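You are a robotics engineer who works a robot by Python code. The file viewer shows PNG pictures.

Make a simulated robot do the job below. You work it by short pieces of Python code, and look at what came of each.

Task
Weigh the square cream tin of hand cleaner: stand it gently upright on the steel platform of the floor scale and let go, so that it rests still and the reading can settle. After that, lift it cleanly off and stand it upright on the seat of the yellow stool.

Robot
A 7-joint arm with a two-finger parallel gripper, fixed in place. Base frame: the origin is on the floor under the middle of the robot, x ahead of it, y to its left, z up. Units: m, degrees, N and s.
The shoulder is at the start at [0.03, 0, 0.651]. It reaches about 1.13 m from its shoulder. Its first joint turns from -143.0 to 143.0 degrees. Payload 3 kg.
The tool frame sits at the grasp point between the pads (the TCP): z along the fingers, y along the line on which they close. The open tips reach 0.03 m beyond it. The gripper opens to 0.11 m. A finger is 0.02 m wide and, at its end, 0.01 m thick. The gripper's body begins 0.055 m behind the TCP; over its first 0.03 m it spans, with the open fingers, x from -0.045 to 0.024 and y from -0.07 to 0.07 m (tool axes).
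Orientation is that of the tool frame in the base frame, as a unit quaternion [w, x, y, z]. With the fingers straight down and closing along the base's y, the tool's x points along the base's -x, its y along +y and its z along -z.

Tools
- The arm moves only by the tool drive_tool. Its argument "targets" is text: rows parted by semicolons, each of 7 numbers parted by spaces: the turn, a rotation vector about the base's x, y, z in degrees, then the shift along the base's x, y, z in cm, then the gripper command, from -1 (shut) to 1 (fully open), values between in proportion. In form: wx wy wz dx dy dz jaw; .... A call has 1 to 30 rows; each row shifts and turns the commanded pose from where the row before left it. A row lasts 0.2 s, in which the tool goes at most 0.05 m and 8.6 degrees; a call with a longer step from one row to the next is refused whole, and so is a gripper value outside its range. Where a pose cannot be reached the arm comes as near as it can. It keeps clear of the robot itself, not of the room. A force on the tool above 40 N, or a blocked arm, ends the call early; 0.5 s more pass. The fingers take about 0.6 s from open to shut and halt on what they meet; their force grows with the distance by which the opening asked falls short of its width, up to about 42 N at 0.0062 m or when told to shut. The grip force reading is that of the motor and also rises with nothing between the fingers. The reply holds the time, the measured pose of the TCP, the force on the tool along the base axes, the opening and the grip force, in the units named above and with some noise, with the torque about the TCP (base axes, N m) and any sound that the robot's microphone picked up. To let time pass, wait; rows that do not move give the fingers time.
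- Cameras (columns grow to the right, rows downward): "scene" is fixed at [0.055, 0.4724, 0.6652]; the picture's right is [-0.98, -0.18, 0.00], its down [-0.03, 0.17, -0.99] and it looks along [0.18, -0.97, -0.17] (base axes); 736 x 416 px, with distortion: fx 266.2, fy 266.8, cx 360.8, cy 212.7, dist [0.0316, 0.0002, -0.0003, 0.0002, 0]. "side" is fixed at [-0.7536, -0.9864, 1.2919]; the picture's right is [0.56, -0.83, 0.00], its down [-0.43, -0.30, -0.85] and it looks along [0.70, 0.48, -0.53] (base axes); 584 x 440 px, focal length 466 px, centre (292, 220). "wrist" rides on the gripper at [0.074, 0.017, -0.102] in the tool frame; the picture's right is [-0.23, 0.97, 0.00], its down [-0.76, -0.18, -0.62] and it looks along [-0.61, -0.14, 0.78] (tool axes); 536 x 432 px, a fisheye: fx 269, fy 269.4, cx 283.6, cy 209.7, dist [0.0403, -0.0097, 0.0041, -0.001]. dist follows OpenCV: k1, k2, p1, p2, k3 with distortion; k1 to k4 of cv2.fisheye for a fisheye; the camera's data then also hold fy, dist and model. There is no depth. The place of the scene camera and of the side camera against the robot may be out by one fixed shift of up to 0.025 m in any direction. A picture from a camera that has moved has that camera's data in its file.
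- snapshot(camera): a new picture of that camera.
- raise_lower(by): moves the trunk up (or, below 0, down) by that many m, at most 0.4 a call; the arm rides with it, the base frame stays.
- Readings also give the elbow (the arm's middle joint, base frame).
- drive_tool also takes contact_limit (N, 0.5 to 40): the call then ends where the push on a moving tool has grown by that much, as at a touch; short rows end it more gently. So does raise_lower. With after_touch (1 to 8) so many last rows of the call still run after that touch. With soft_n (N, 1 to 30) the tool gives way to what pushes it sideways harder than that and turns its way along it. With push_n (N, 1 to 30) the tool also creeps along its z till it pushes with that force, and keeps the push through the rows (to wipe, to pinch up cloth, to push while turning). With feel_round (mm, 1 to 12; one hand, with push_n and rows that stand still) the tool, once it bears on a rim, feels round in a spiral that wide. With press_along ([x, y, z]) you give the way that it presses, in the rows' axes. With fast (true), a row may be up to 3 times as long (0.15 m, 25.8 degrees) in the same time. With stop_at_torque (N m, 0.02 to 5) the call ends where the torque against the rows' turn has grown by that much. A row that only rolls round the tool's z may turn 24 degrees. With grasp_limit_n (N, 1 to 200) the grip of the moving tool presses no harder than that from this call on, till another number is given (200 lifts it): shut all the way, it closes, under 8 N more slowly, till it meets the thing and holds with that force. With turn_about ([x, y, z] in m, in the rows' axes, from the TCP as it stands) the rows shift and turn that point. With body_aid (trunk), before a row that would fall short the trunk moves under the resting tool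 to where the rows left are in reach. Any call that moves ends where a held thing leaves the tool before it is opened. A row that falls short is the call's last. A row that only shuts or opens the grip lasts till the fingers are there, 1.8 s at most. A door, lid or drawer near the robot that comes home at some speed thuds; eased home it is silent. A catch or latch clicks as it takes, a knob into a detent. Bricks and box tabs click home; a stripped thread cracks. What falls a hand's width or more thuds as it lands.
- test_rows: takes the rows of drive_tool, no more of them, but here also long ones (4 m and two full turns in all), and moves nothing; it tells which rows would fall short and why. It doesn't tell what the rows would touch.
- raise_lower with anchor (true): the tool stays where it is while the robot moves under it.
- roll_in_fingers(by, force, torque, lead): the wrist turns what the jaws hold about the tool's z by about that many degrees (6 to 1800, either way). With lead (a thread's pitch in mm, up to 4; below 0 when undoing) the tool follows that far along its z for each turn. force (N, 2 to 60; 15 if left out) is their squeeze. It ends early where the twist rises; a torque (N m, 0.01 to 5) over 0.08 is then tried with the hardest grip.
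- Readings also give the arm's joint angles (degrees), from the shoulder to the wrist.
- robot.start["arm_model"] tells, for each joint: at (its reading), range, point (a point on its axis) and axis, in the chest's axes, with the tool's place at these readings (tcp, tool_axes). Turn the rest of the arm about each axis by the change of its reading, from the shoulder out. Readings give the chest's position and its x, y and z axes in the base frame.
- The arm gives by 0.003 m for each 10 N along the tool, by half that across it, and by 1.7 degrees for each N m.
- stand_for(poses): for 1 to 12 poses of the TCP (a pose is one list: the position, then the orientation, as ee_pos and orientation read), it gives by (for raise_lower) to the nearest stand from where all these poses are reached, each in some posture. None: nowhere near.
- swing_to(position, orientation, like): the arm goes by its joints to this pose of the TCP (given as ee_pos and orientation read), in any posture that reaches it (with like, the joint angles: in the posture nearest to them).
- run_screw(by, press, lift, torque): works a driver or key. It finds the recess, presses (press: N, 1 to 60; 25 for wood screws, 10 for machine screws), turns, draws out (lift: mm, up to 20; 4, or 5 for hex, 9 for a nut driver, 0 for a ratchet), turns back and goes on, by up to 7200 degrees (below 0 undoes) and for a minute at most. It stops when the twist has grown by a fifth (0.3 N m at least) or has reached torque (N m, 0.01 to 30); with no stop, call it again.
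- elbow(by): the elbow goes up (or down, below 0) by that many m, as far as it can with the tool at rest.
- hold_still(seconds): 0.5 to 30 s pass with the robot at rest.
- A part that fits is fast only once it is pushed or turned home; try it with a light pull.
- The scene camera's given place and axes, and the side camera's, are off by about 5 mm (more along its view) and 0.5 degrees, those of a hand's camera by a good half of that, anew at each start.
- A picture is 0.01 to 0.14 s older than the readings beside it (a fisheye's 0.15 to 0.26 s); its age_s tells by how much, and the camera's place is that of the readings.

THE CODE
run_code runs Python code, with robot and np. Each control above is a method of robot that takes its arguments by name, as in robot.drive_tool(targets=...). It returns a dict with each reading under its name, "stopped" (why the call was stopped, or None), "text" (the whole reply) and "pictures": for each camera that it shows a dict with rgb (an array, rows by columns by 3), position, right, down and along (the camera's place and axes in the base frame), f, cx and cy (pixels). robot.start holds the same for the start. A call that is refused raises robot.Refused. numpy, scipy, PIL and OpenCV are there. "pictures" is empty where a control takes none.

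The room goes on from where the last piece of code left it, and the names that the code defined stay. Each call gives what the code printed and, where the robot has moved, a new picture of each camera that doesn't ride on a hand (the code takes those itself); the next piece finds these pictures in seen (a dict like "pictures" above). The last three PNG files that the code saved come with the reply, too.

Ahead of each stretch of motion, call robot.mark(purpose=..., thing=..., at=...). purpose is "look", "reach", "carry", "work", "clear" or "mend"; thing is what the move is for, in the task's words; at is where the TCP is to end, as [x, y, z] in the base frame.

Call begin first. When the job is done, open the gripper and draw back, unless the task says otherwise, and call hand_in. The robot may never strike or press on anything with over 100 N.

Request:
begin()

```text
The code runs in /workdir/runs/start0.
t: 0.0
ee_pos: [0.2777, -0.4423, 0.9269]
orientation: [0.0, -0.001, 1.0, 0.0]
contact_force: [0.2, -0.1, -0.1]
ft_torque: [0.02, -0.01, 0.0]
finger_gap: 0.1097
finger_force: 0.1
joint angles: [42.8, 6.3, 11.3, 15.5, -21.6, 32.4, -53.4]
elbow: [0.135, -0.2476, 1.2006]
trunk travel left (down, up): [-0.029, 0.461]
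chest position: [0.0005, -0.0002, 0.734]
chest axes: [[1.0, 0.0, -0.0003], [0.0, 1.0, 0.0001], [0.0003, -0.0001, 1.0]]
at 0 s; pictures: scene, side
```

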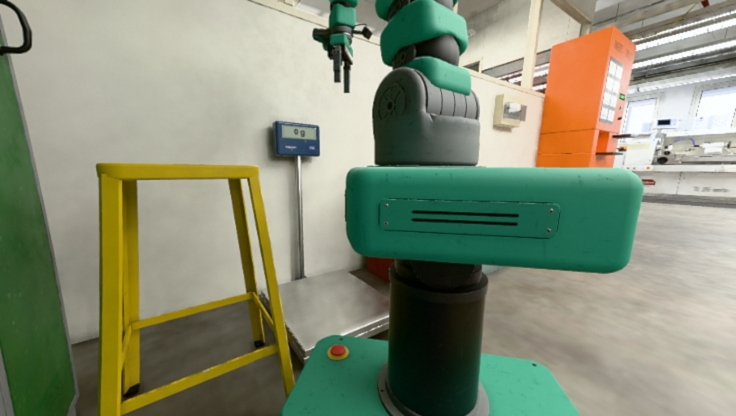

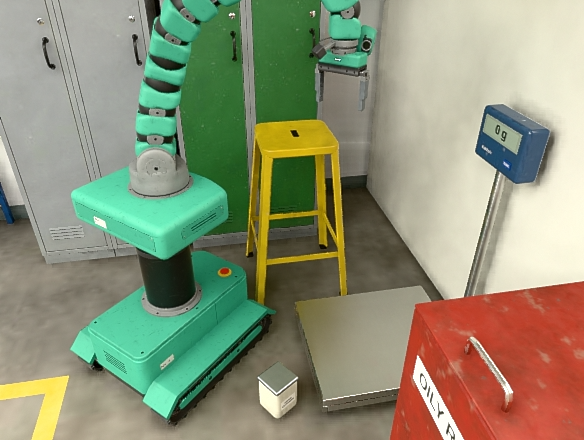

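```python
from PIL import Image
import cv2
s=robot.start
for k,v in s.items():
    if k!='pictures': print(k,':',v)
for k,p in s['pictures'].items():
    print(k,{a:(b if a!='rgb' else b.shape) for a,b in p.items()})
w=robot.snapshot(camera='wrist')
p=w['pictures']['wrist']
print({a:(b if a!='rgb' else b.shape) for a,b in p.items()})
Image.fromarray(p['rgb']).resize((1072,864),Image.LANCZOS).save('w0.png')
Image.fromarray(s['pictures']['side']['rgb']).resize((584*3,440*3),Image.LANCZOS).save('side0.png')
Image.fromarray(s['pictures']['scene']['rgb']).resize((736*2,416*2),Image.LANCZOS).save('scene0.png')
w0=p
```

```text
stopped : None
text : t: 0.0
ee_pos: [0.2777, -0.4423, 0.9269]
orientation: [0.0, -0.001, 1.0, 0.0]
contact_force: [0.2, -0.1, -0.1]
ft_torque: [0.02, -0.01, 0.0]
finger_gap: 0.1097
finger_force: 0.1
joint angles: [42.8, 6.3, 11.3, 15.5, -21.6, 32.4, -53.4]
elbow: [0.135, -0.2476, 1.2006]
trunk travel left (down, up): [-0.029, 0.461]
chest position: [0.0005, -0.0002, 0.734]
chest axes: [[1.0, 0.0, -0.0003], [0.0, 1.0, 0.0001], [0.0003, -0.0001, 1.0]]
t : 0.0
ee_pos : [0.2777, -0.4423, 0.9269]
orientation : [0.0, -0.001, 1.0, 0.0]
contact_force : [0.2, -0.1, -0.1]
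ft_torque : [0.02, -0.01, 0.0]
finger_gap : 0.1097
finger_force : 0.1
joint angles : [42.8, 6.3, 11.3, 15.5, -21.6, 32.4, -53.4]
elbow : [0.135, -0.2476, 1.2006]
trunk travel left (down, up) : [-0.029, 0.461]
chest position : [0.0005, -0.0002, 0.734]
chest axes : [[1.0, 0.0, -0.0003], [0.0, 1.0, 0.0001], [0.0003, -0.0001, 1.0]]
arm_model : {'at': [42.79, 6.3, 11.34, 15.45, -21.57, 32.43, -53.37], 'range': [[-141.0, 141.0], [-24.0, 37.0], [-36.0, 36.0], [-17.0, 37.0], [-164.0, 164.0], [-39.0, 39.0], [-172.0, 172.0]], 'point': [[0.0298, 0.0, -0.0835], [0.0471, -0.016, 0.1433], [0.0713, -0.0577, 0.2781], [0.1356, -0.25, 0.4638], [0.1782, -0.3073, 0.473], [0.2775, -0.4408, 0.3897], [0.2776, -0.4409, 0.3297]], 'axis': [[0.0003, -0.0001, -1.0], [2.0379, 2.2016, 0.0004], [1.3889, -1.2855, -0.6471], [2.8731, 2.3697, 1.4594], [0.5919, -0.7959, 0.1272], [2.4073, 1.7902, 0.0005], [0.0002, 0.0, -1.0]], 'slides': [False, False, False, False, False, False, False], 'tcp': [0.2776, -0.4409, 0.1947], 'tool_axes': [[-1.0, -0.0002, -0.0002], [-0.0002, 1.0, 0.0], [0.0002, 0.0, -1.0]]}
scene {'position': array([0.055 , 0.4724, 0.6652]), 'right': array([-0.9839, -0.179 ,  0.    ]), 'down': array([-0.0302,  0.1663, -0.9856]), 'along': array([ 0.1764, -0.9697, -0.169 ]), 'f': 266.2, 'cx': 360.8, 'cy': 212.7, 'fy': 266.8, 'dist': array([ 0.0316,  0.0002, -0.0003,  0.0002,  0.    ]), 'model': 'radial', 'age_s': 0.086, 'rgb': (416, 736, 3)}
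wrist {'position': array([ 0.2039, -0.4245,  1.0301]), 'right': array([ 2.279e-01,  9.737e-01, -1.000e-04]), 'down': array([ 0.7619, -0.1783,  0.6225]), 'along': array([ 0.6062, -0.142 , -0.7826]), 'f': 269.0, 'cx': 283.6, 'cy': 209.7, 'fy': 269.4, 'dist': array([ 0.0403, -0.0097,  0.0041, -0.001 ]), 'model': 'fisheye', 'age_s': 0.164, 'rgb': (432, 536, 3)}
side {'position': array([-0.7536, -0.9864,  1.2919]), 'right': array([ 0.5635, -0.8261,  0.    ]), 'down': array([-0.4347, -0.2965, -0.8504]), 'along': array([ 0.7025,  0.4792, -0.5262]), 'f': 465.7, 'cx': 292.0, 'cy': 220.0, 'age_s': 0.087, 'rgb': (440, 584, 3)}
{'position': array([ 0.2039, -0.4245,  1.0301]), 'right': array([ 2.279e-01,  9.737e-01, -1.000e-04]), 'down': array([ 0.7619, -0.1783,  0.6225]), 'along': array([ 0.6062, -0.142 , -0.7826]), 'f': 269.0, 'cx': 283.6, 'cy': 209.7, 'fy': 269.4, 'dist': array([ 0.0403, -0.0097,  0.0041, -0.001 ]), 'model': 'fisheye', 'age_s': 0.164, 'rgb': (432, 536, 3)}
at 0 s; pictures: w0.png, side0.png, scene0.png
```

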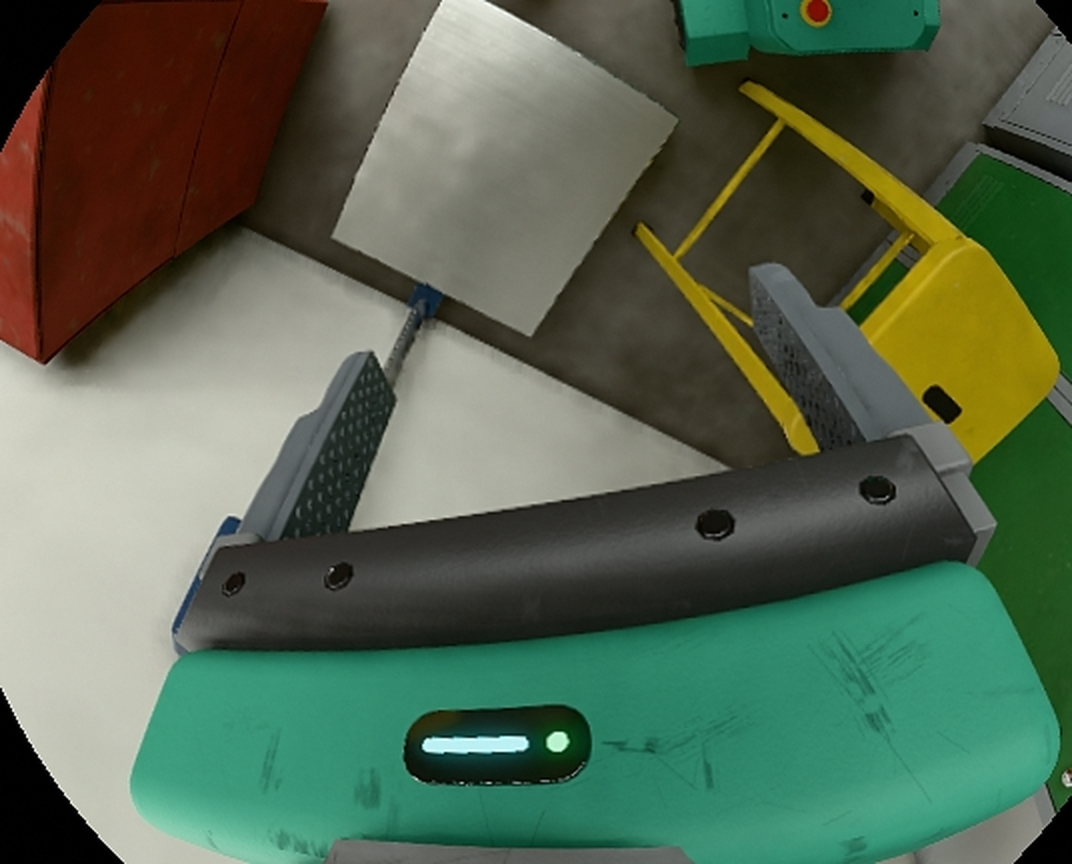

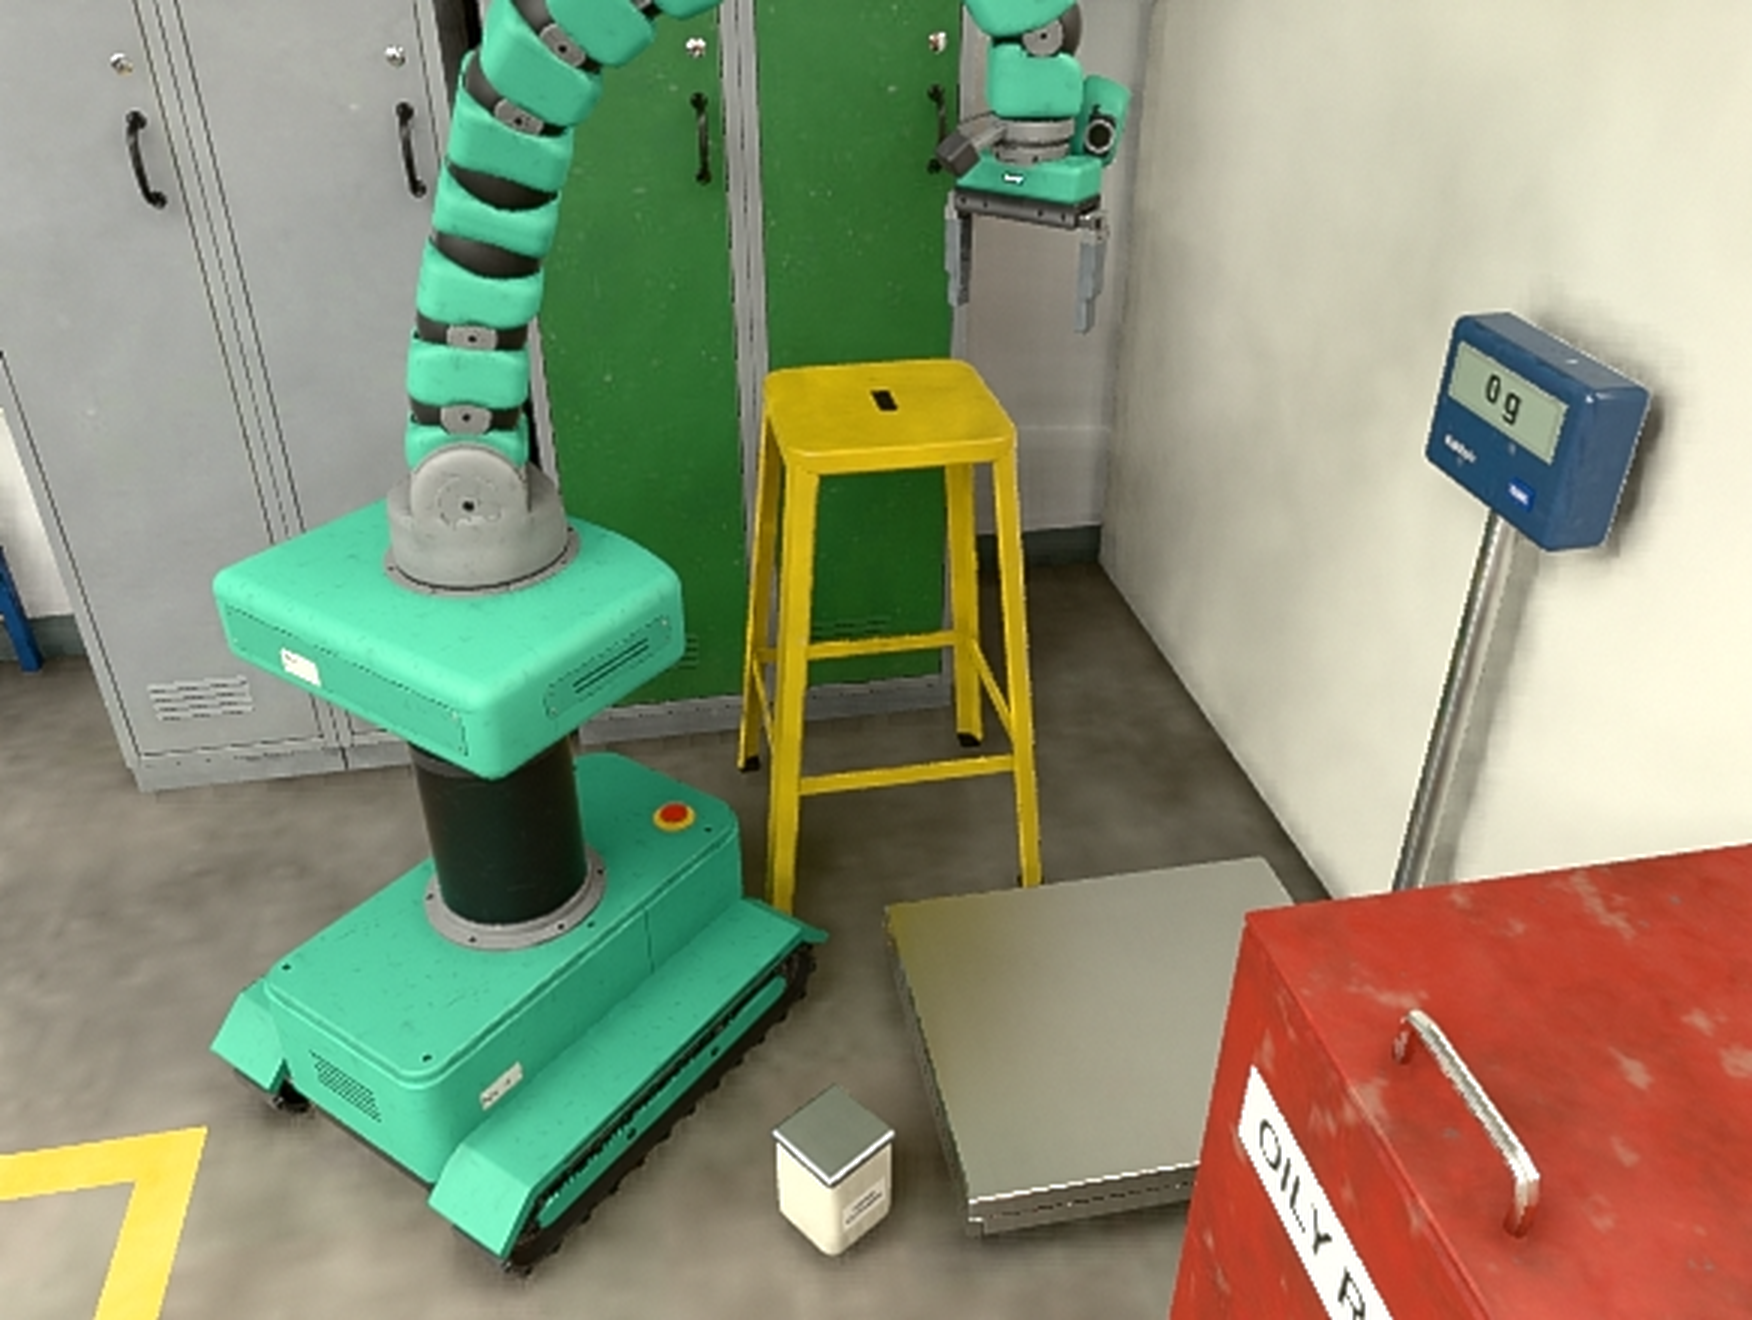

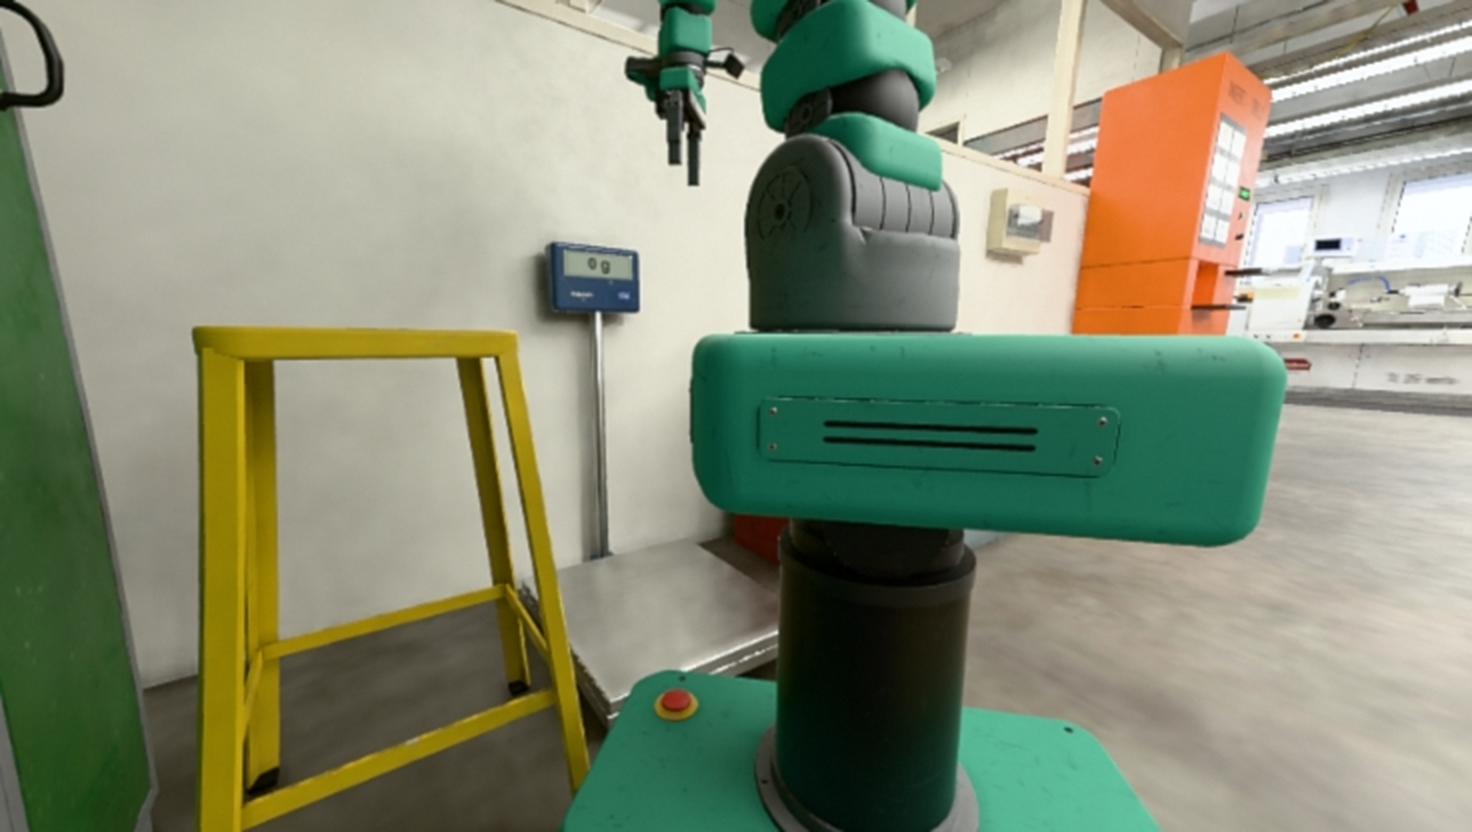

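```python
from scipy.spatial.transform import Rotation as Rot
from scipy.optimize import least_squares
def ray(p,u,v):
    K=np.array([[p['f'],0,p['cx']],[0,p.get('fy',p['f']),p['cy']],[0,0,1.]])
    pt=np.array([[[u,v]]],float)
    m=p.get('model')
    if m=='fisheye': xy=cv2.fisheye.undistortPoints(pt,K,np.array(p['dist'],float).reshape(4,1))[0,0]
    elif m: xy=cv2.undistortPoints(pt,K,np.array(p['dist'],float))[0,0]
    else: xy=np.array([(u-p['cx'])/p['f'],(v-p['cy'])/p['f']])
    d=xy[0]*np.array(p['right'])+xy[1]*np.array(p['down'])+np.array(p['along'])
    return np.array(p['position'],float),d/np.linalg.norm(d)
def proj(p,X):
    X=np.atleast_2d(np.array(X,float))-np.array(p['position'])
    c=np.stack([X@p['right'],X@p['down'],X@p['along']],1)
    m=p.get('model'); fx=p['f'];fy=p.get('fy',fx)
    if m=='fisheye':
        r=np.hypot(c[:,0],c[:,1]); th=np.arctan2(r,c[:,2]);k=p['dist']
        td=th*(1+k[0]*th**2+k[1]*th**4+k[2]*th**6+k[3]*th**8)
        x=c[:,0]/r*td;y=c[:,1]/r*td
    else:
        x=c[:,0]/c[:,2];y=c[:,1]/c[:,2]
        if m:
            k1,k2,p1,p2,k3=p['dist'];r2=x*x+y*y;f=1+k1*r2+k2*r2**2+k3*r2**3
            x,y=x*f+2*p1*x*y+p2*(r2+2*x*x),y*f+p1*(r2+2*y*y)+2*p2*x*y
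    return np.stack([fx*x+p['cx'],fy*y+p['cy']],1)
def onz(p,u,v,z):
    o,d=ray(p,u,v);return o+d*(z-o[2])/d[2]
def tri(obs):
    A=np.zeros((3,3));b=np.zeros(3);rs=[ray(*o) for o in obs]
    for o,d in rs:
        M=np.eye(3)-np.outer(d,d);A+=M;b+=M@o
    X=np.linalg.solve(A,b)
    return X,[float(np.linalg.norm(np.cross(X-o,d))) for o,d in rs]
def crop(p,box,sc,name,pts=None,grid=10):
    im=Image.fromarray(p['rgb']).crop(box).resize(((box[2]-box[0])*sc,(box[3]-box[1])*sc),Image.BICUBIC)
    a=np.array(im)
    if grid:
        for u in range((box[0]//grid+1)*grid,box[2],grid):
            x=int((u-box[0]+.5)*sc);cv2.line(a,(x,0),(x,8),(255,0,0),1);cv2.putText(a,str(u),(x-12,20),0,0.4,(255,0,0),1)
        for v in range((box[1]//grid+1)*grid,box[3],grid):
            y=int((v-box[1]+.5)*sc);cv2.line(a,(0,y),(8,y),(255,0,0),1);cv2.putText(a,str(v),(10,y+4),0,0.4,(255,0,0),1)
    if pts is not None:
        for u,v in pts:
            cv2.drawMarker(a,(int((u-box[0]+.5)*sc),int((v-box[1]+.5)*sc)),(255,0,255),cv2.MARKER_CROSS,10,1)
    Image.fromarray(a).save(name)
np.set_printoptions(precision=4,suppress=True)
side0=s['pictures']['side'];scene0=s['pictures']['scene']
crop(side0,(245,350,315,430),12,'a.png')
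crop(side0,(240,105,350,175),10,'b.png')
crop(side0,(280,275,450,425),6,'c.png')
```

```text
at 0 s; pictures: a.png, b.png, c.png
```

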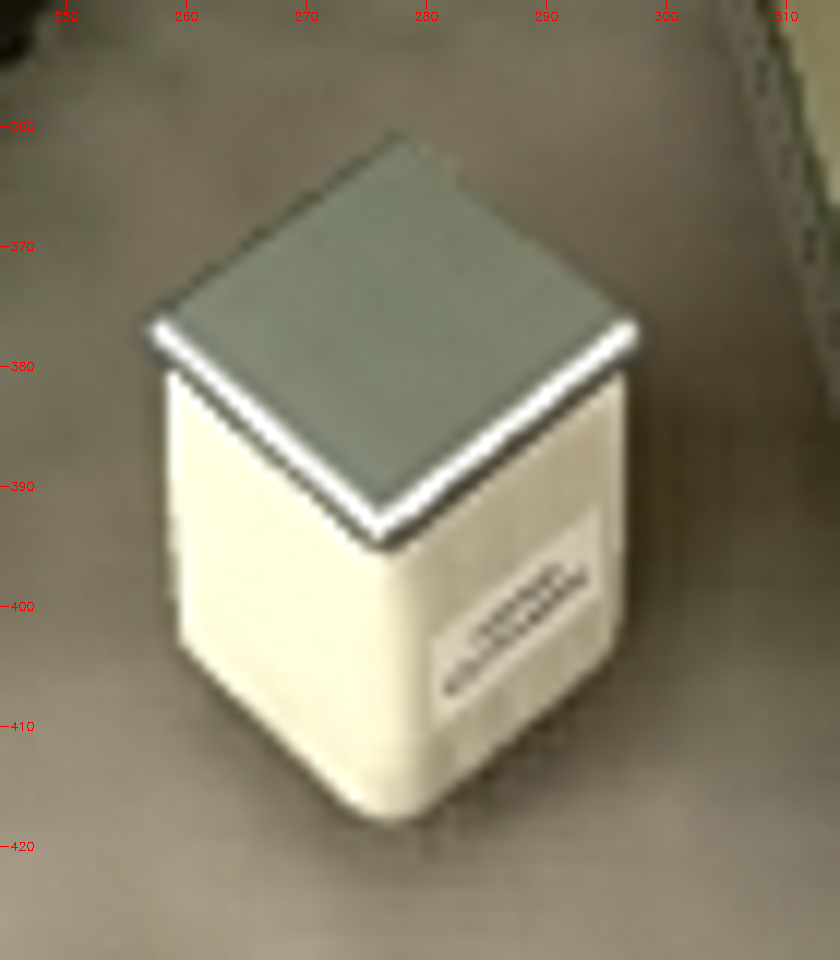

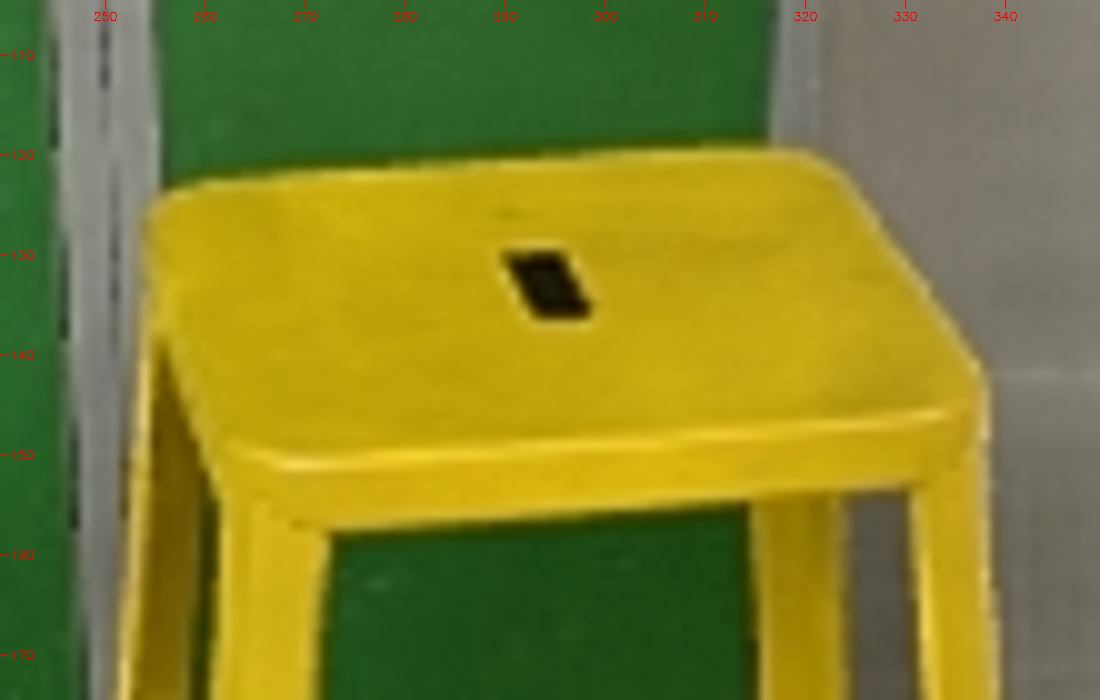

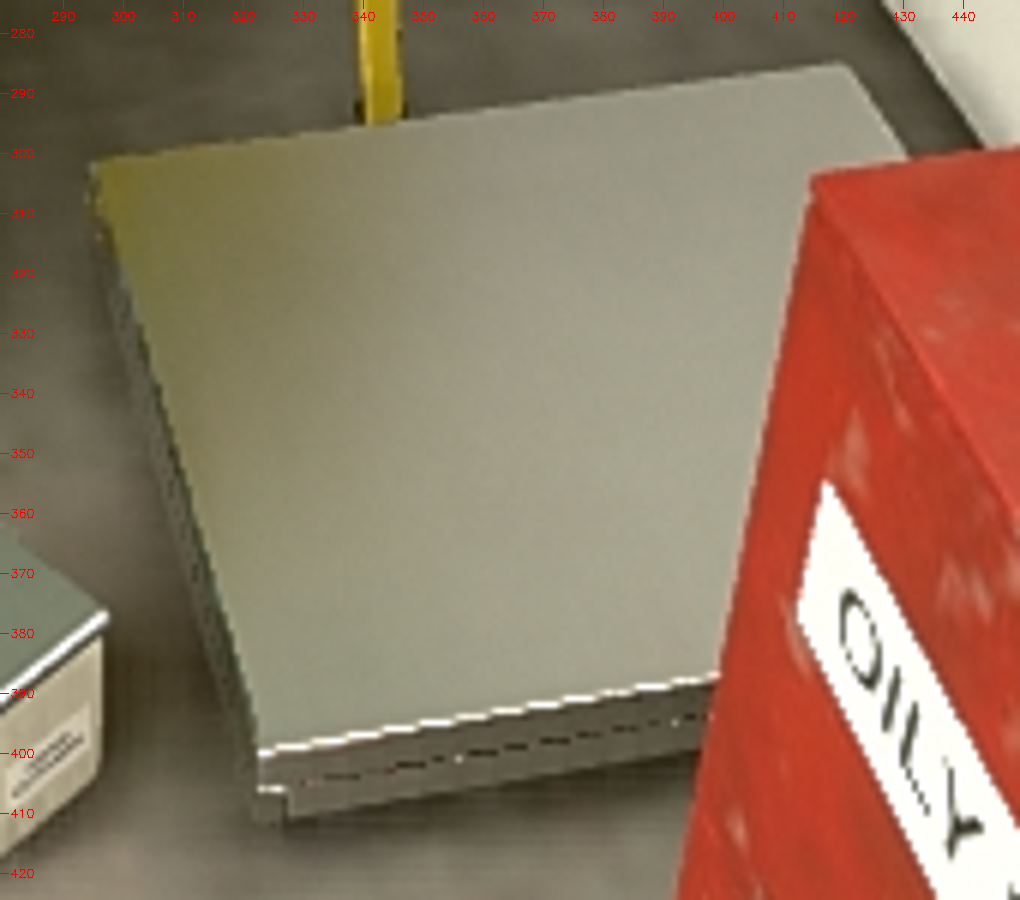

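```python
crop(w0,(150,0,360,185),5,'a.png')
crop(w0,(310,0,536,240),4,'b.png',grid=20)
tcp=np.array(s['ee_pos'])
tips=[tcp+[0,0.06,-0.03],tcp+[0,-0.06,-0.03],tcp+[-0.074,0.017,0.102]]
crop(side0,(295,10,390,125),8,'c.png',pts=proj(side0,tips))
print('slot',tri([(side0,294,133),(w0,470.7,201.7)]))
print('pl A',tri([(side0,294.5,301.7),(w0,339.5,60)]))
print('pl B',tri([(side0,420.5,284.8),(w0,265.5,167.7)]))
print('estop',tri([(side0,224.3,270.5),(w0,408.5,4.5),(scene0,338,349)]))
for z in (0.1,0.12,0.13,0.14):
    c=[onz(side0,u,v,z) for u,v in [(277.8,360.5),(297.8,376.3),(276,393),(256.6,376.3)]]
    print(z,np.mean(c,0),[np.linalg.norm(c[i]-c[(i+1)%4]).round(4) for i in range(4)],[np.degrees(np.arctan2(*(c[i]-c[(i+1)%4])[1::-1])).round(1) for i in range(4)])
print(onz(side0,277,418.3,0),onz(side0,259.5,403,0),onz(side0,296,403,0))
```

```text
slot (array([ 0.5192, -0.1396,  0.6965]), [0.011211746128770813, 0.011211746128770642])
pl A (array([ 0.3428, -0.2631,  0.1205]), [0.011101082302456136, 0.011101082302456038])
pl B (array([ 0.685 , -0.6081,  0.1298]), [0.0006052094789663834, 0.0006052094789664557])
estop (array([ 0.1965, -0.0596,  0.261 ]), [0.01391230983098306, 0.016699966059064476, 0.008210242905264536])
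0.1 [ 0.0375 -0.3897  0.1   ] [np.float64(0.0908), np.float64(0.0916), np.float64(0.0888), np.float64(0.0911)] [np.float64(79.8), np.float64(-12.6), np.float64(-100.5), np.float64(168.6)]
0.12 [ 0.0242 -0.3998  0.12  ] [np.float64(0.0893), np.float64(0.0901), np.float64(0.0873), np.float64(0.0896)] [np.float64(79.8), np.float64(-12.6), np.float64(-100.5), np.float64(168.6)]
0.13 [ 0.0176 -0.4048  0.13  ] [np.float64(0.0885), np.float64(0.0893), np.float64(0.0865), np.float64(0.0888)] [np.float64(79.8), np.float64(-12.6), np.float64(-100.5), np.float64(168.6)]
0.14 [ 0.0109 -0.4098  0.14  ] [np.float64(0.0877), np.float64(0.0885), np.float64(0.0858), np.float64(0.0881)] [np.float64(79.8), np.float64(-12.6), np.float64(-100.5), np.float64(168.6)]
[-0.0275 -0.4344  0.    ] [-0.0143 -0.3552  0.    ] [ 0.052  -0.4525  0.    ]
at 0 s; pictures: a.png, b.png, c.png
```

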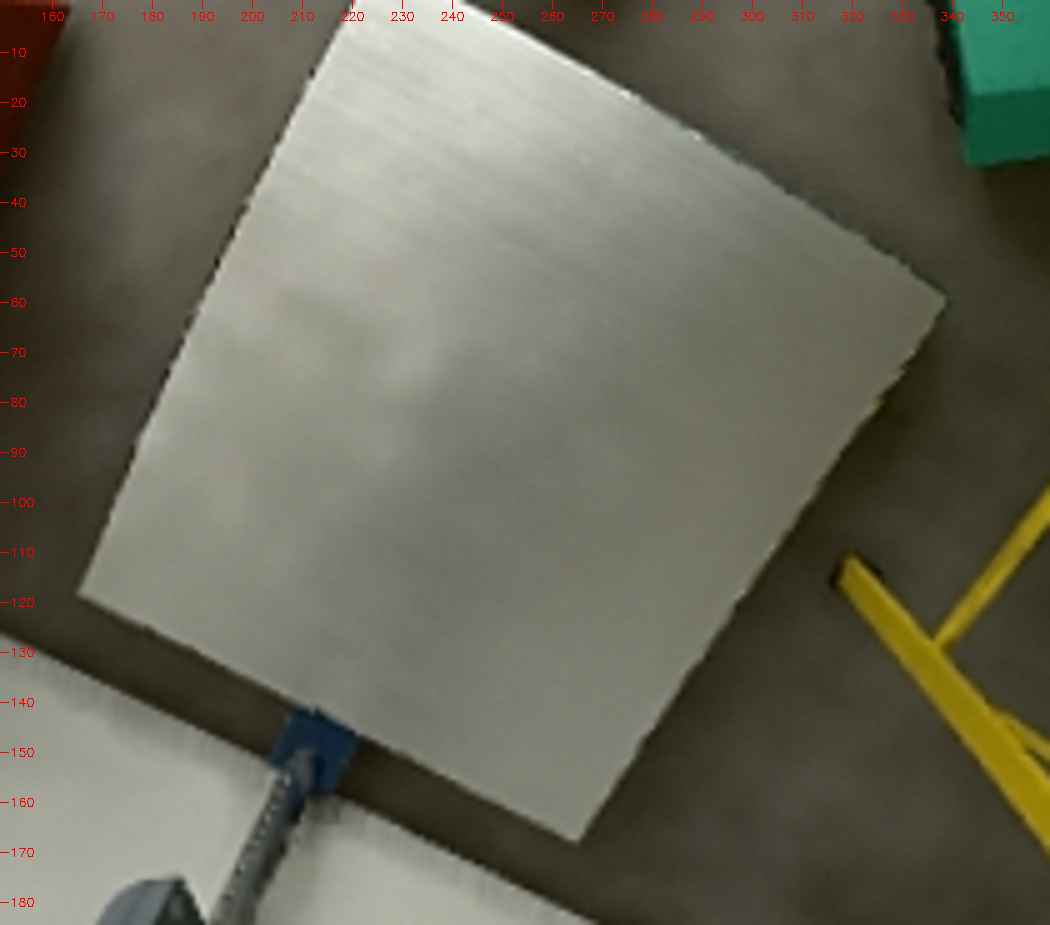

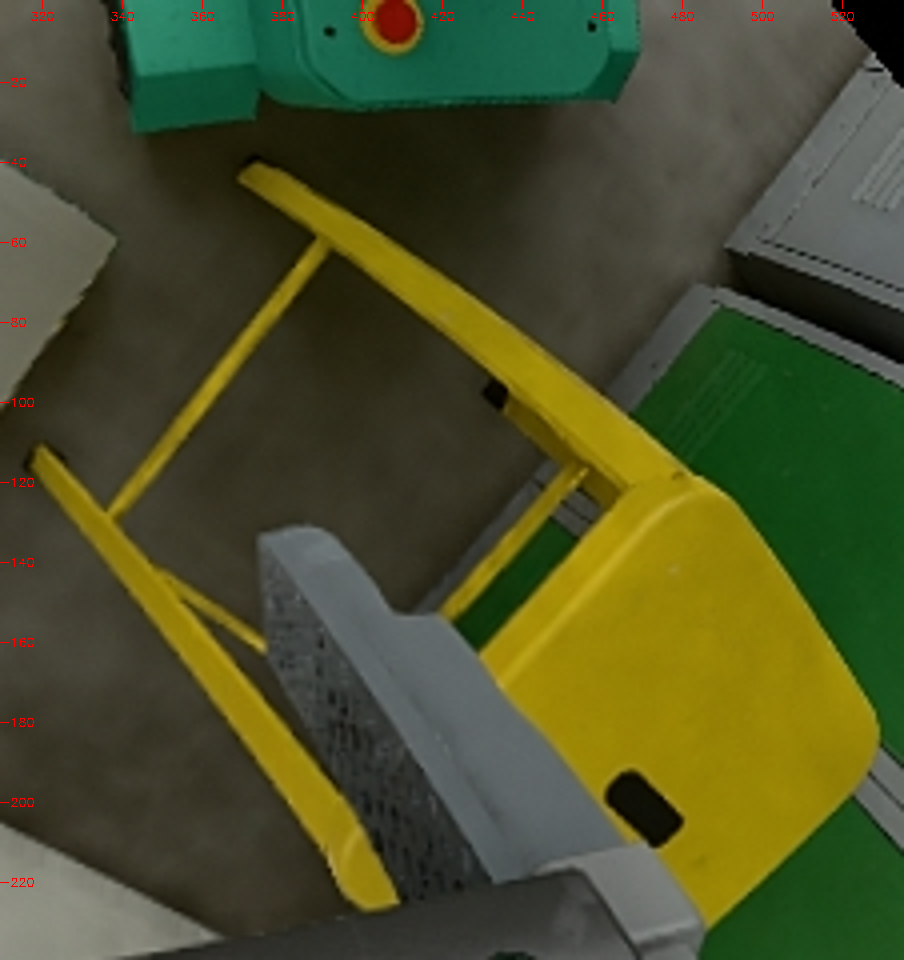

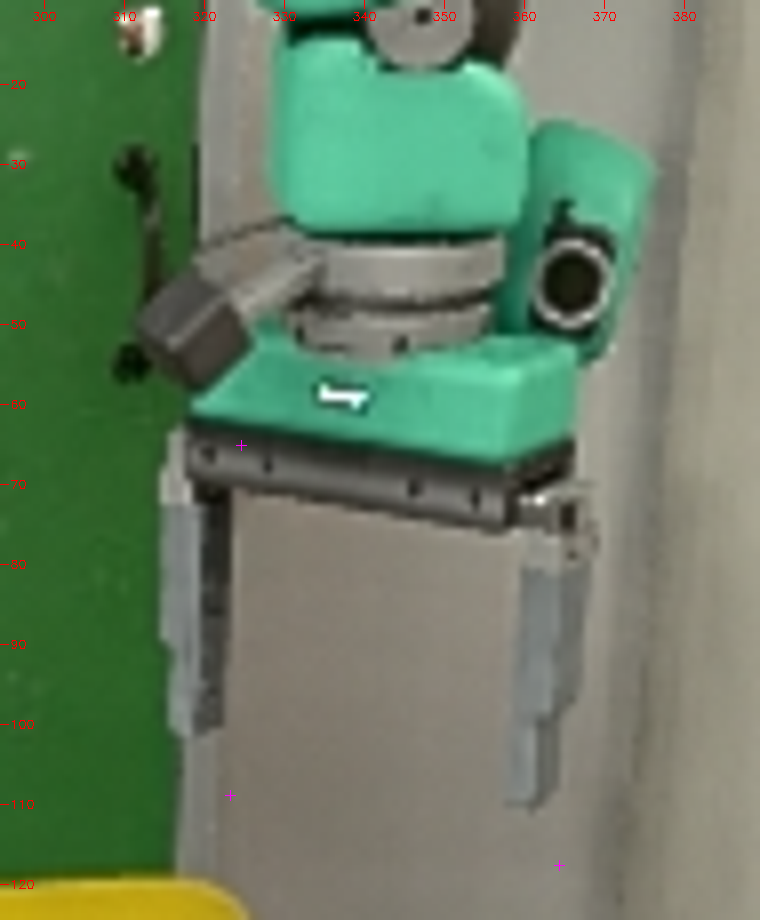

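```python
crop(scene0,(305,10,385,105),9,'a.png',pts=proj(scene0,tips))
crop(scene0,(230,250,410,380),6,'b.png')
crop(side0,(195,225,365,320),6,'c.png')
```

```text
at 0 s; pictures: a.png, b.png, c.png
```

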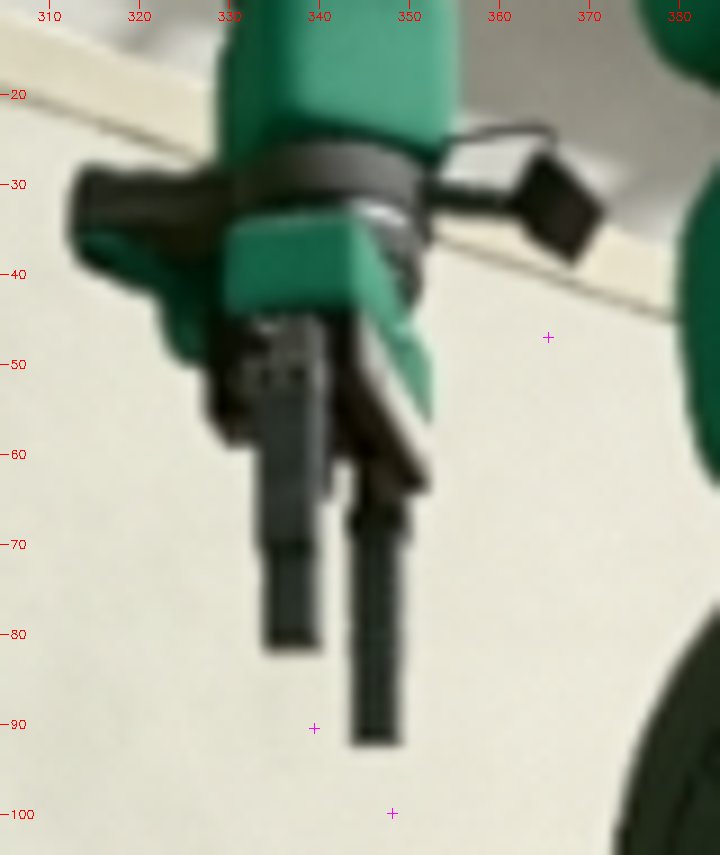

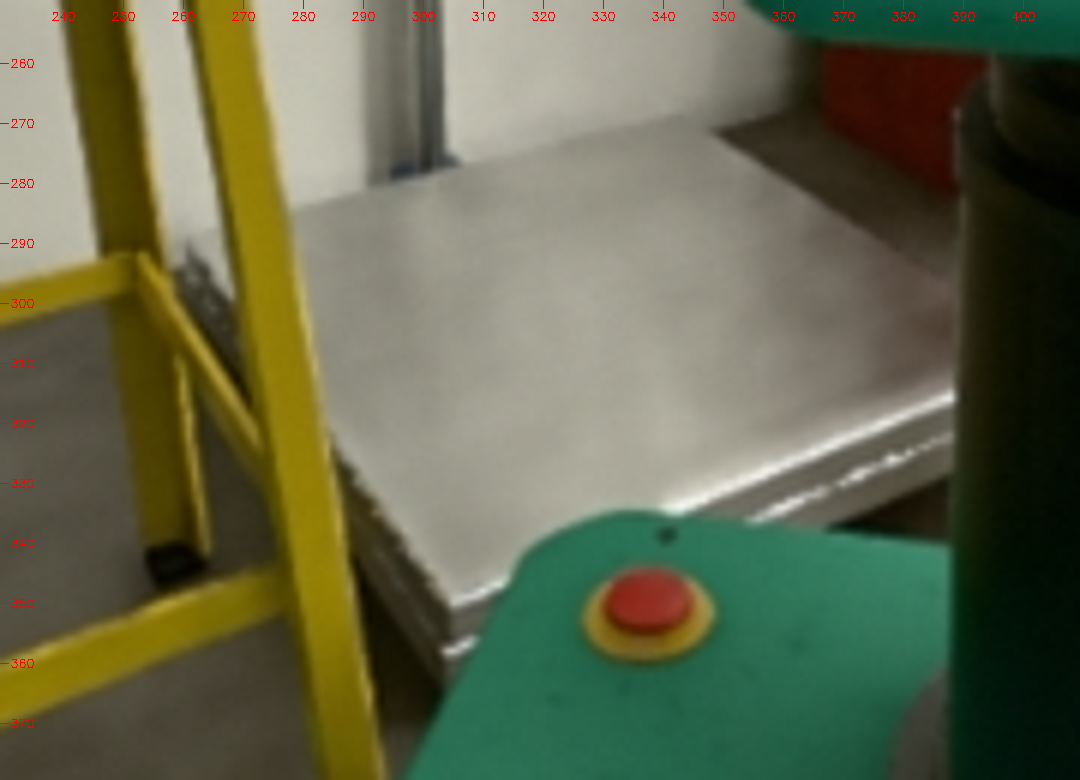

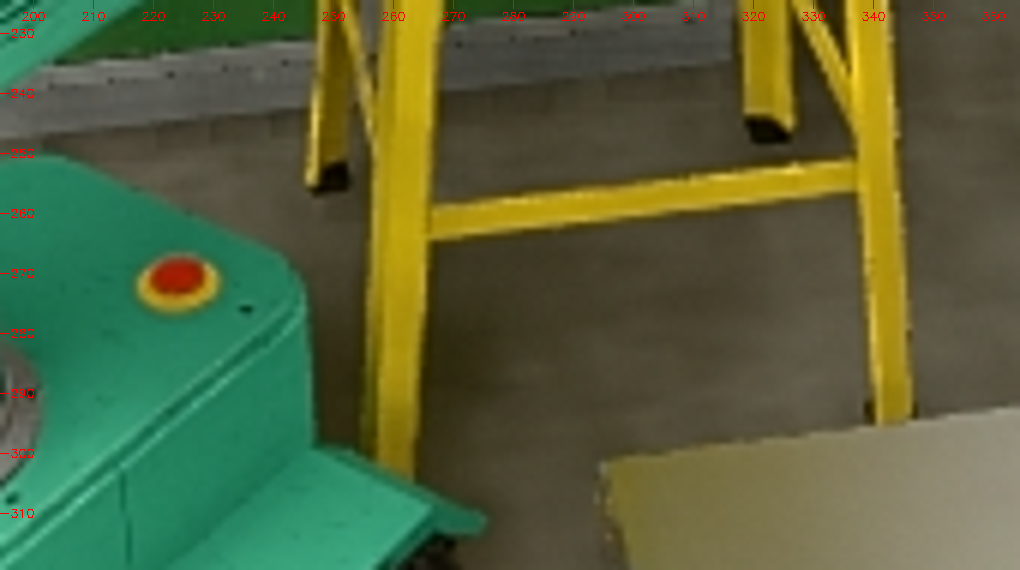

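```python
def adj(p,dx,rv):
    q=dict(p);R=Rot.from_rotvec(rv).as_matrix()
    q['position']=np.array(p['position'])+dx
    for k in('right','down','along'): q[k]=R@np.array(p[k])
    return q
known=[(tips[0],{'side':(318.8,100.8),'scene':(337,81.8)}),(tips[1],{'side':(360.5,109.8),'scene':(346.3,92.2)})]
free={'estop':{'side':(224.2,270.2),'scene':(337.5,348.5),'w':(408.7,4.3)},
 'screw':{'side':(235.5,276),'scene':(340.7,338.7),'w':(391.8,7.3)},
 'slot':{'side':(294.2,133),'w':(470.5,201.6)},
 'A':{'side':(294.5,301.5),'scene':(304.8,350),'w':(338.8,59.3)},
 'B':{'side':(420.5,284.8),'scene':(260.5,288.8),'w':(265.3,168.2)},
 'C':{'scene':(343.5,268.5),'w':(165,118.3)}}
names=list(free)
X0=np.array([tri([({'side':side0,'scene':scene0,'w':w0}[c],*uv) for c,uv in free[n].items()])[0] for n in names])
def cams(x):
    return {'side':adj(side0,x[0:3]+x[3:6],x[6:9]),'scene':adj(scene0,x[0:3]+x[9:12],x[12:15]),'w':adj(w0,x[15:18],x[18:21])}
def res(x):
    C=cams(x);r=[]
    for X,o in known:
        for c,uv in o.items(): r+=list((proj(C[c],X)[0]-uv)/0.7)
    P=x[21:].reshape(-1,3)
    for n,X in zip(names,P):
        for c,uv in free[n].items(): r+=list((proj(C[c],X)[0]-uv)/0.6)
    r+=[(P[3,2]-P[4,2])/.001,(P[3,2]-P[5,2])/.001]
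    a=np.radians(.35)
    r+=list(x[0:3]/.015)+list(x[3:6]/.004)+list(x[6:9]/a)+list(x[9:12]/.004)+list(x[12:15]/a)+list(x[15:18]/.002)+list(x[18:21]/(a*.6))
    return np.array(r)
sol=least_squares(res,np.r_[np.zeros(21),X0.ravel()])
x=sol.x;print(x[:21].reshape(-1,3),sol.fun.round(1))
PP=dict(zip(names,x[21:].reshape(-1,3)));print(PP)
C=cams(x);sideC=C['side'];sceneC=C['scene'];xcal=x.copy()
zp=PP['A'][2]
D=onz(sideC,322.7,399.5,zp);print('D',D,PP['A']+PP['C']-PP['B'],np.linalg.norm(PP['A']-PP['B']),np.linalg.norm(PP['C']-PP['B']))
for z in (0.11,0.12,0.13,0.14):
    c=[onz(sideC,u,v,z) for u,v in [(277.8,360.5),(297.8,376.3),(276,393),(256.6,376.3)]]
    print(z,np.mean(c,0),[np.linalg.norm(c[i]-c[(i+1)%4]).round(4) for i in range(4)],[np.degrees(np.arctan2(*(c[i]-c[(i+1)%4])[1::-1])).round(1) for i in range(4)])
print(onz(sideC,277,418.3,0),onz(sideC,259.5,403,0),onz(sideC,296,403,0))
```

```text
[[-0.0068 -0.0144 -0.0139]
 [ 0.0004  0.0007  0.001 ]
 [-0.0055  0.0007 -0.0014]
 [-0.0008 -0.0017 -0.002 ]
 [ 0.0035  0.0058  0.0034]
 [ 0.0006  0.0017  0.0012]
 [ 0.0044 -0.0034 -0.001 ]] [ 0.3 -0.  -0.2 -0.1 -0.8 -0.7 -0.1  0.3  0.  -0.3  0.3  0.1 -0.1  0.2
  0.3  0.2  0.1 -0.   0.3 -0.   0.3  0.1  0.2 -0.1  0.5  0.4  0.1 -0.3
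  0.8 -0.1 -0.5  0.3  0.2  0.3 -0.3  0.7 -0.6  0.1 -0.2 -0.3 -0.1 -0.
 -0.5 -1.  -0.9  0.1  0.2  0.3 -0.9  0.1 -0.2 -0.2 -0.4 -0.5  0.6  0.9
  0.6  0.3  0.8  0.6  1.2 -0.9 -0.3]
{'estop': array([ 0.1943, -0.0636,  0.2466]), 'screw': array([ 0.1999, -0.1114,  0.2369]), 'slot': array([ 0.568 , -0.1104,  0.6531]), 'A': array([ 0.3568, -0.2595,  0.076 ]), 'B': array([ 0.7226, -0.6173,  0.0761]), 'C': array([ 0.4039, -0.9343,  0.076 ])}
D [ 0.0436 -0.5716  0.076 ] [ 0.0381 -0.5765  0.076 ] 0.5116452369170441 0.4495058445683137
0.11 [ 0.0133 -0.4244  0.11  ] [np.float64(0.0885), np.float64(0.0896), np.float64(0.0865), np.float64(0.0891)] [np.float64(79.9), np.float64(-12.7), np.float64(-100.4), np.float64(168.5)]
0.12 [ 0.0067 -0.4293  0.12  ] [np.float64(0.0877), np.float64(0.0888), np.float64(0.0858), np.float64(0.0883)] [np.float64(79.9), np.float64(-12.7), np.float64(-100.4), np.float64(168.5)]
0.13 [ 0.0001 -0.4342  0.13  ] [np.float64(0.0869), np.float64(0.0881), np.float64(0.085), np.float64(0.0876)] [np.float64(79.9), np.float64(-12.7), np.float64(-100.4), np.float64(168.5)]
0.14 [-0.0065 -0.4391  0.14  ] [np.float64(0.0862), np.float64(0.0873), np.float64(0.0843), np.float64(0.0868)] [np.float64(79.9), np.float64(-12.7), np.float64(-100.4), np.float64(168.5)]
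[-0.0433 -0.4632  0.    ] [-0.0304 -0.3853  0.    ] [ 0.0352 -0.4811  0.    ]
at 0 s; pictures: none, as the robot has not moved
```

```python
wC=C['w']
b1=onz(wC,163,2,0);b2=onz(wC,127,104,0);print('bin floor',b1,b2)
for z in(0.6,0.7,0.75,0.8,0.85,0.9):
    print(z,onz(wC,22,181,z),onz(wC,24,38,z),onz(sideC,415,304,z),onz(sideC,583,281,z),onz(sideC,500,435,z))
print('display',tri([(sideC,502,132),(sceneC,299.5,132)]))
def quat(yaw,R0=None):
    R=Rot.from_euler('z',yaw,degrees=True)*Rot.from_quat([0,1,0,0])
    q=R.as_quat();return [q[3],q[0],q[1],q[2]]
for yaw in(-101,-11,79,169):
    print(yaw,robot.stand_for(poses=[[0.002,-0.433,0.09]+quat(yaw)]))
print(robot.stand_for(poses=[[0.38,-0.597,0.166]+quat(0)]))
print(robot.stand_for(poses=[[0.568,-0.11,0.745]+quat(45)]))
print(robot.test_rows(targets="0 0 -11 -27.5 1 -65 1; 0 0 0 0 0 -19 1")['text'])
```

```text
bin floor [-0.016  -0.8086  0.    ] [ 0.3022 -1.1167  0.    ]
0.6 [ 0.2903 -1.1371  0.6   ] [ 0.0232 -0.8814  0.6   ] [ 0.0101 -0.7981  0.6   ] [ 0.3014 -1.0861  0.6   ] [-0.2039 -1.0244  0.6   ]
0.7 [ 0.2704 -0.9715  0.7   ] [ 0.0653 -0.7751  0.7   ] [-0.1033 -0.8279  0.7   ] [ 0.1451 -1.0734  0.7   ] [-0.2858 -1.0208  0.7   ]
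0.75 [ 0.2605 -0.8887  0.75  ] [ 0.0863 -0.7219  0.75  ] [-0.16   -0.8427  0.75  ] [ 0.0669 -1.0671  0.75  ] [-0.3268 -1.019   0.75  ]
0.8 [ 0.2505 -0.8059  0.8   ] [ 0.1073 -0.6688  0.8   ] [-0.2167 -0.8576  0.8   ] [-0.0113 -1.0608  0.8   ] [-0.3678 -1.0172  0.8   ]
0.85 [ 0.2406 -0.723   0.85  ] [ 0.1283 -0.6156  0.85  ] [-0.2735 -0.8725  0.85  ] [-0.0894 -1.0545  0.85  ] [-0.4087 -1.0154  0.85  ]
0.9 [ 0.2306 -0.6402  0.9   ] [ 0.1493 -0.5624  0.9   ] [-0.3302 -0.8874  0.9   ] [-0.1676 -1.0481  0.9   ] [-0.4497 -1.0137  0.9   ]
display (array([ 0.5787, -0.7949,  0.8056]), [0.0002953572512662311, 0.00029535725126644396])
-101 {'stopped': None, 'text': 'by: 0.0', 'by': 0.0, 'pictures': {}}
-11 {'stopped': None, 'text': 'by: 0.0', 'by': 0.0, 'pictures': {}}
79 {'stopped': None, 'text': 'by: 0.0', 'by': 0.0, 'pictures': {}}
169 {'stopped': None, 'text': 'by: 0.0', 'by': 0.0, 'pictures': {}}
{'stopped': None, 'text': 'by: None', 'by': None, 'pictures': {}}
{'stopped': None, 'text': 'by: 0.0', 'by': 0.0, 'pictures': {}}
every row is in reach
at 0 s; pictures: scene, side
```

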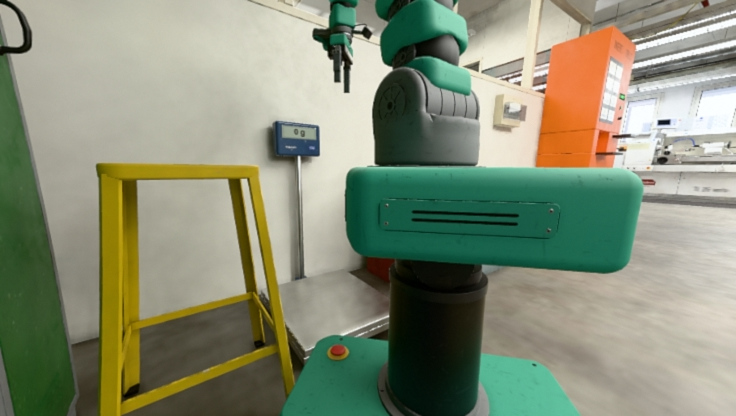

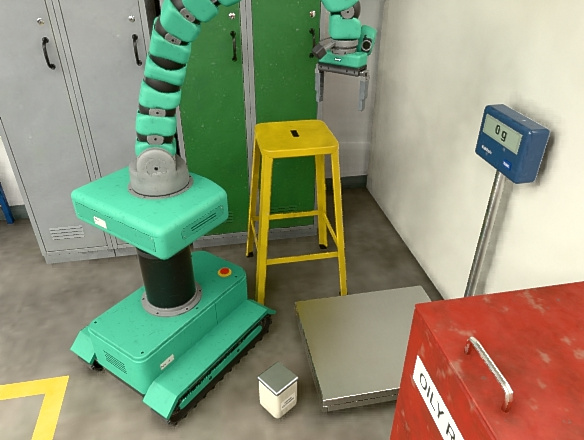

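```python
mid=np.array([0.198,-0.417]);nn=np.array([0.714,-0.70]);tt=np.array([0.70,0.714])
for d in(0.1,0.13,0.16,0.19,0.22):
    for e in(0,0.04):
        xy=mid+d*nn+e*tt
        print(d,e,xy,round(np.linalg.norm(xy-[0.03,0]),3),robot.stand_for(poses=[[xy[0],xy[1],0.166]+quat(20)])['by'])
for yaw in(-11,-101,79):
  for d in (0.12,0.15,0.18):
    xy=mid+d*nn
    T=f"0 0 {yaw} -27.5 1 -65 1; 0 0 0 0 0 -19 1; 0 0 0 0 0 13 1; 0 0 25 {xy[0]*100-0.2:.1f} {xy[1]*100+43.3:.1f} 0 1; 0 0 0 0 0 -5.4 1; 0 0 0 0 0 15 1; 0 0 0 0 3 50 1; 0 0 40 {56.8-xy[0]*100:.1f} {-14-xy[1]*100:.1f} 0 1; 0 0 0 0 0 -7 1"
    print(yaw,d,robot.test_rows(targets=T)['text'])
```

```text
0.1 0 [ 0.2694 -0.487 ] 0.543 0.0
0.1 0.04 [ 0.2974 -0.4584] 0.531 0.0
0.13 0 [ 0.2908 -0.508 ] 0.571 0.0
0.13 0.04 [ 0.3188 -0.4794] 0.56 0.0
0.16 0 [ 0.3122 -0.529 ] 0.6 0.0
0.16 0.04 [ 0.3402 -0.5004] 0.589 0.0
0.19 0 [ 0.3337 -0.55  ] 0.628 None
0.19 0.04 [ 0.3617 -0.5214] 0.618 0.0
0.22 0 [ 0.3551 -0.571 ] 0.657 None
0.22 0.04 [ 0.3831 -0.5424] 0.647 None
-11 0.12 every row is in reach
-11 0.15 every row is in reach
-11 0.18 every row is in reach
-101 0.12 every row is in reach
-101 0.15 every row is in reach
-101 0.18 every row is in reach
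79 0.12 every row is in reach
79 0.15 every row is in reach
79 0.18 every row is in reach
at 0 s; pictures: scene, side
```

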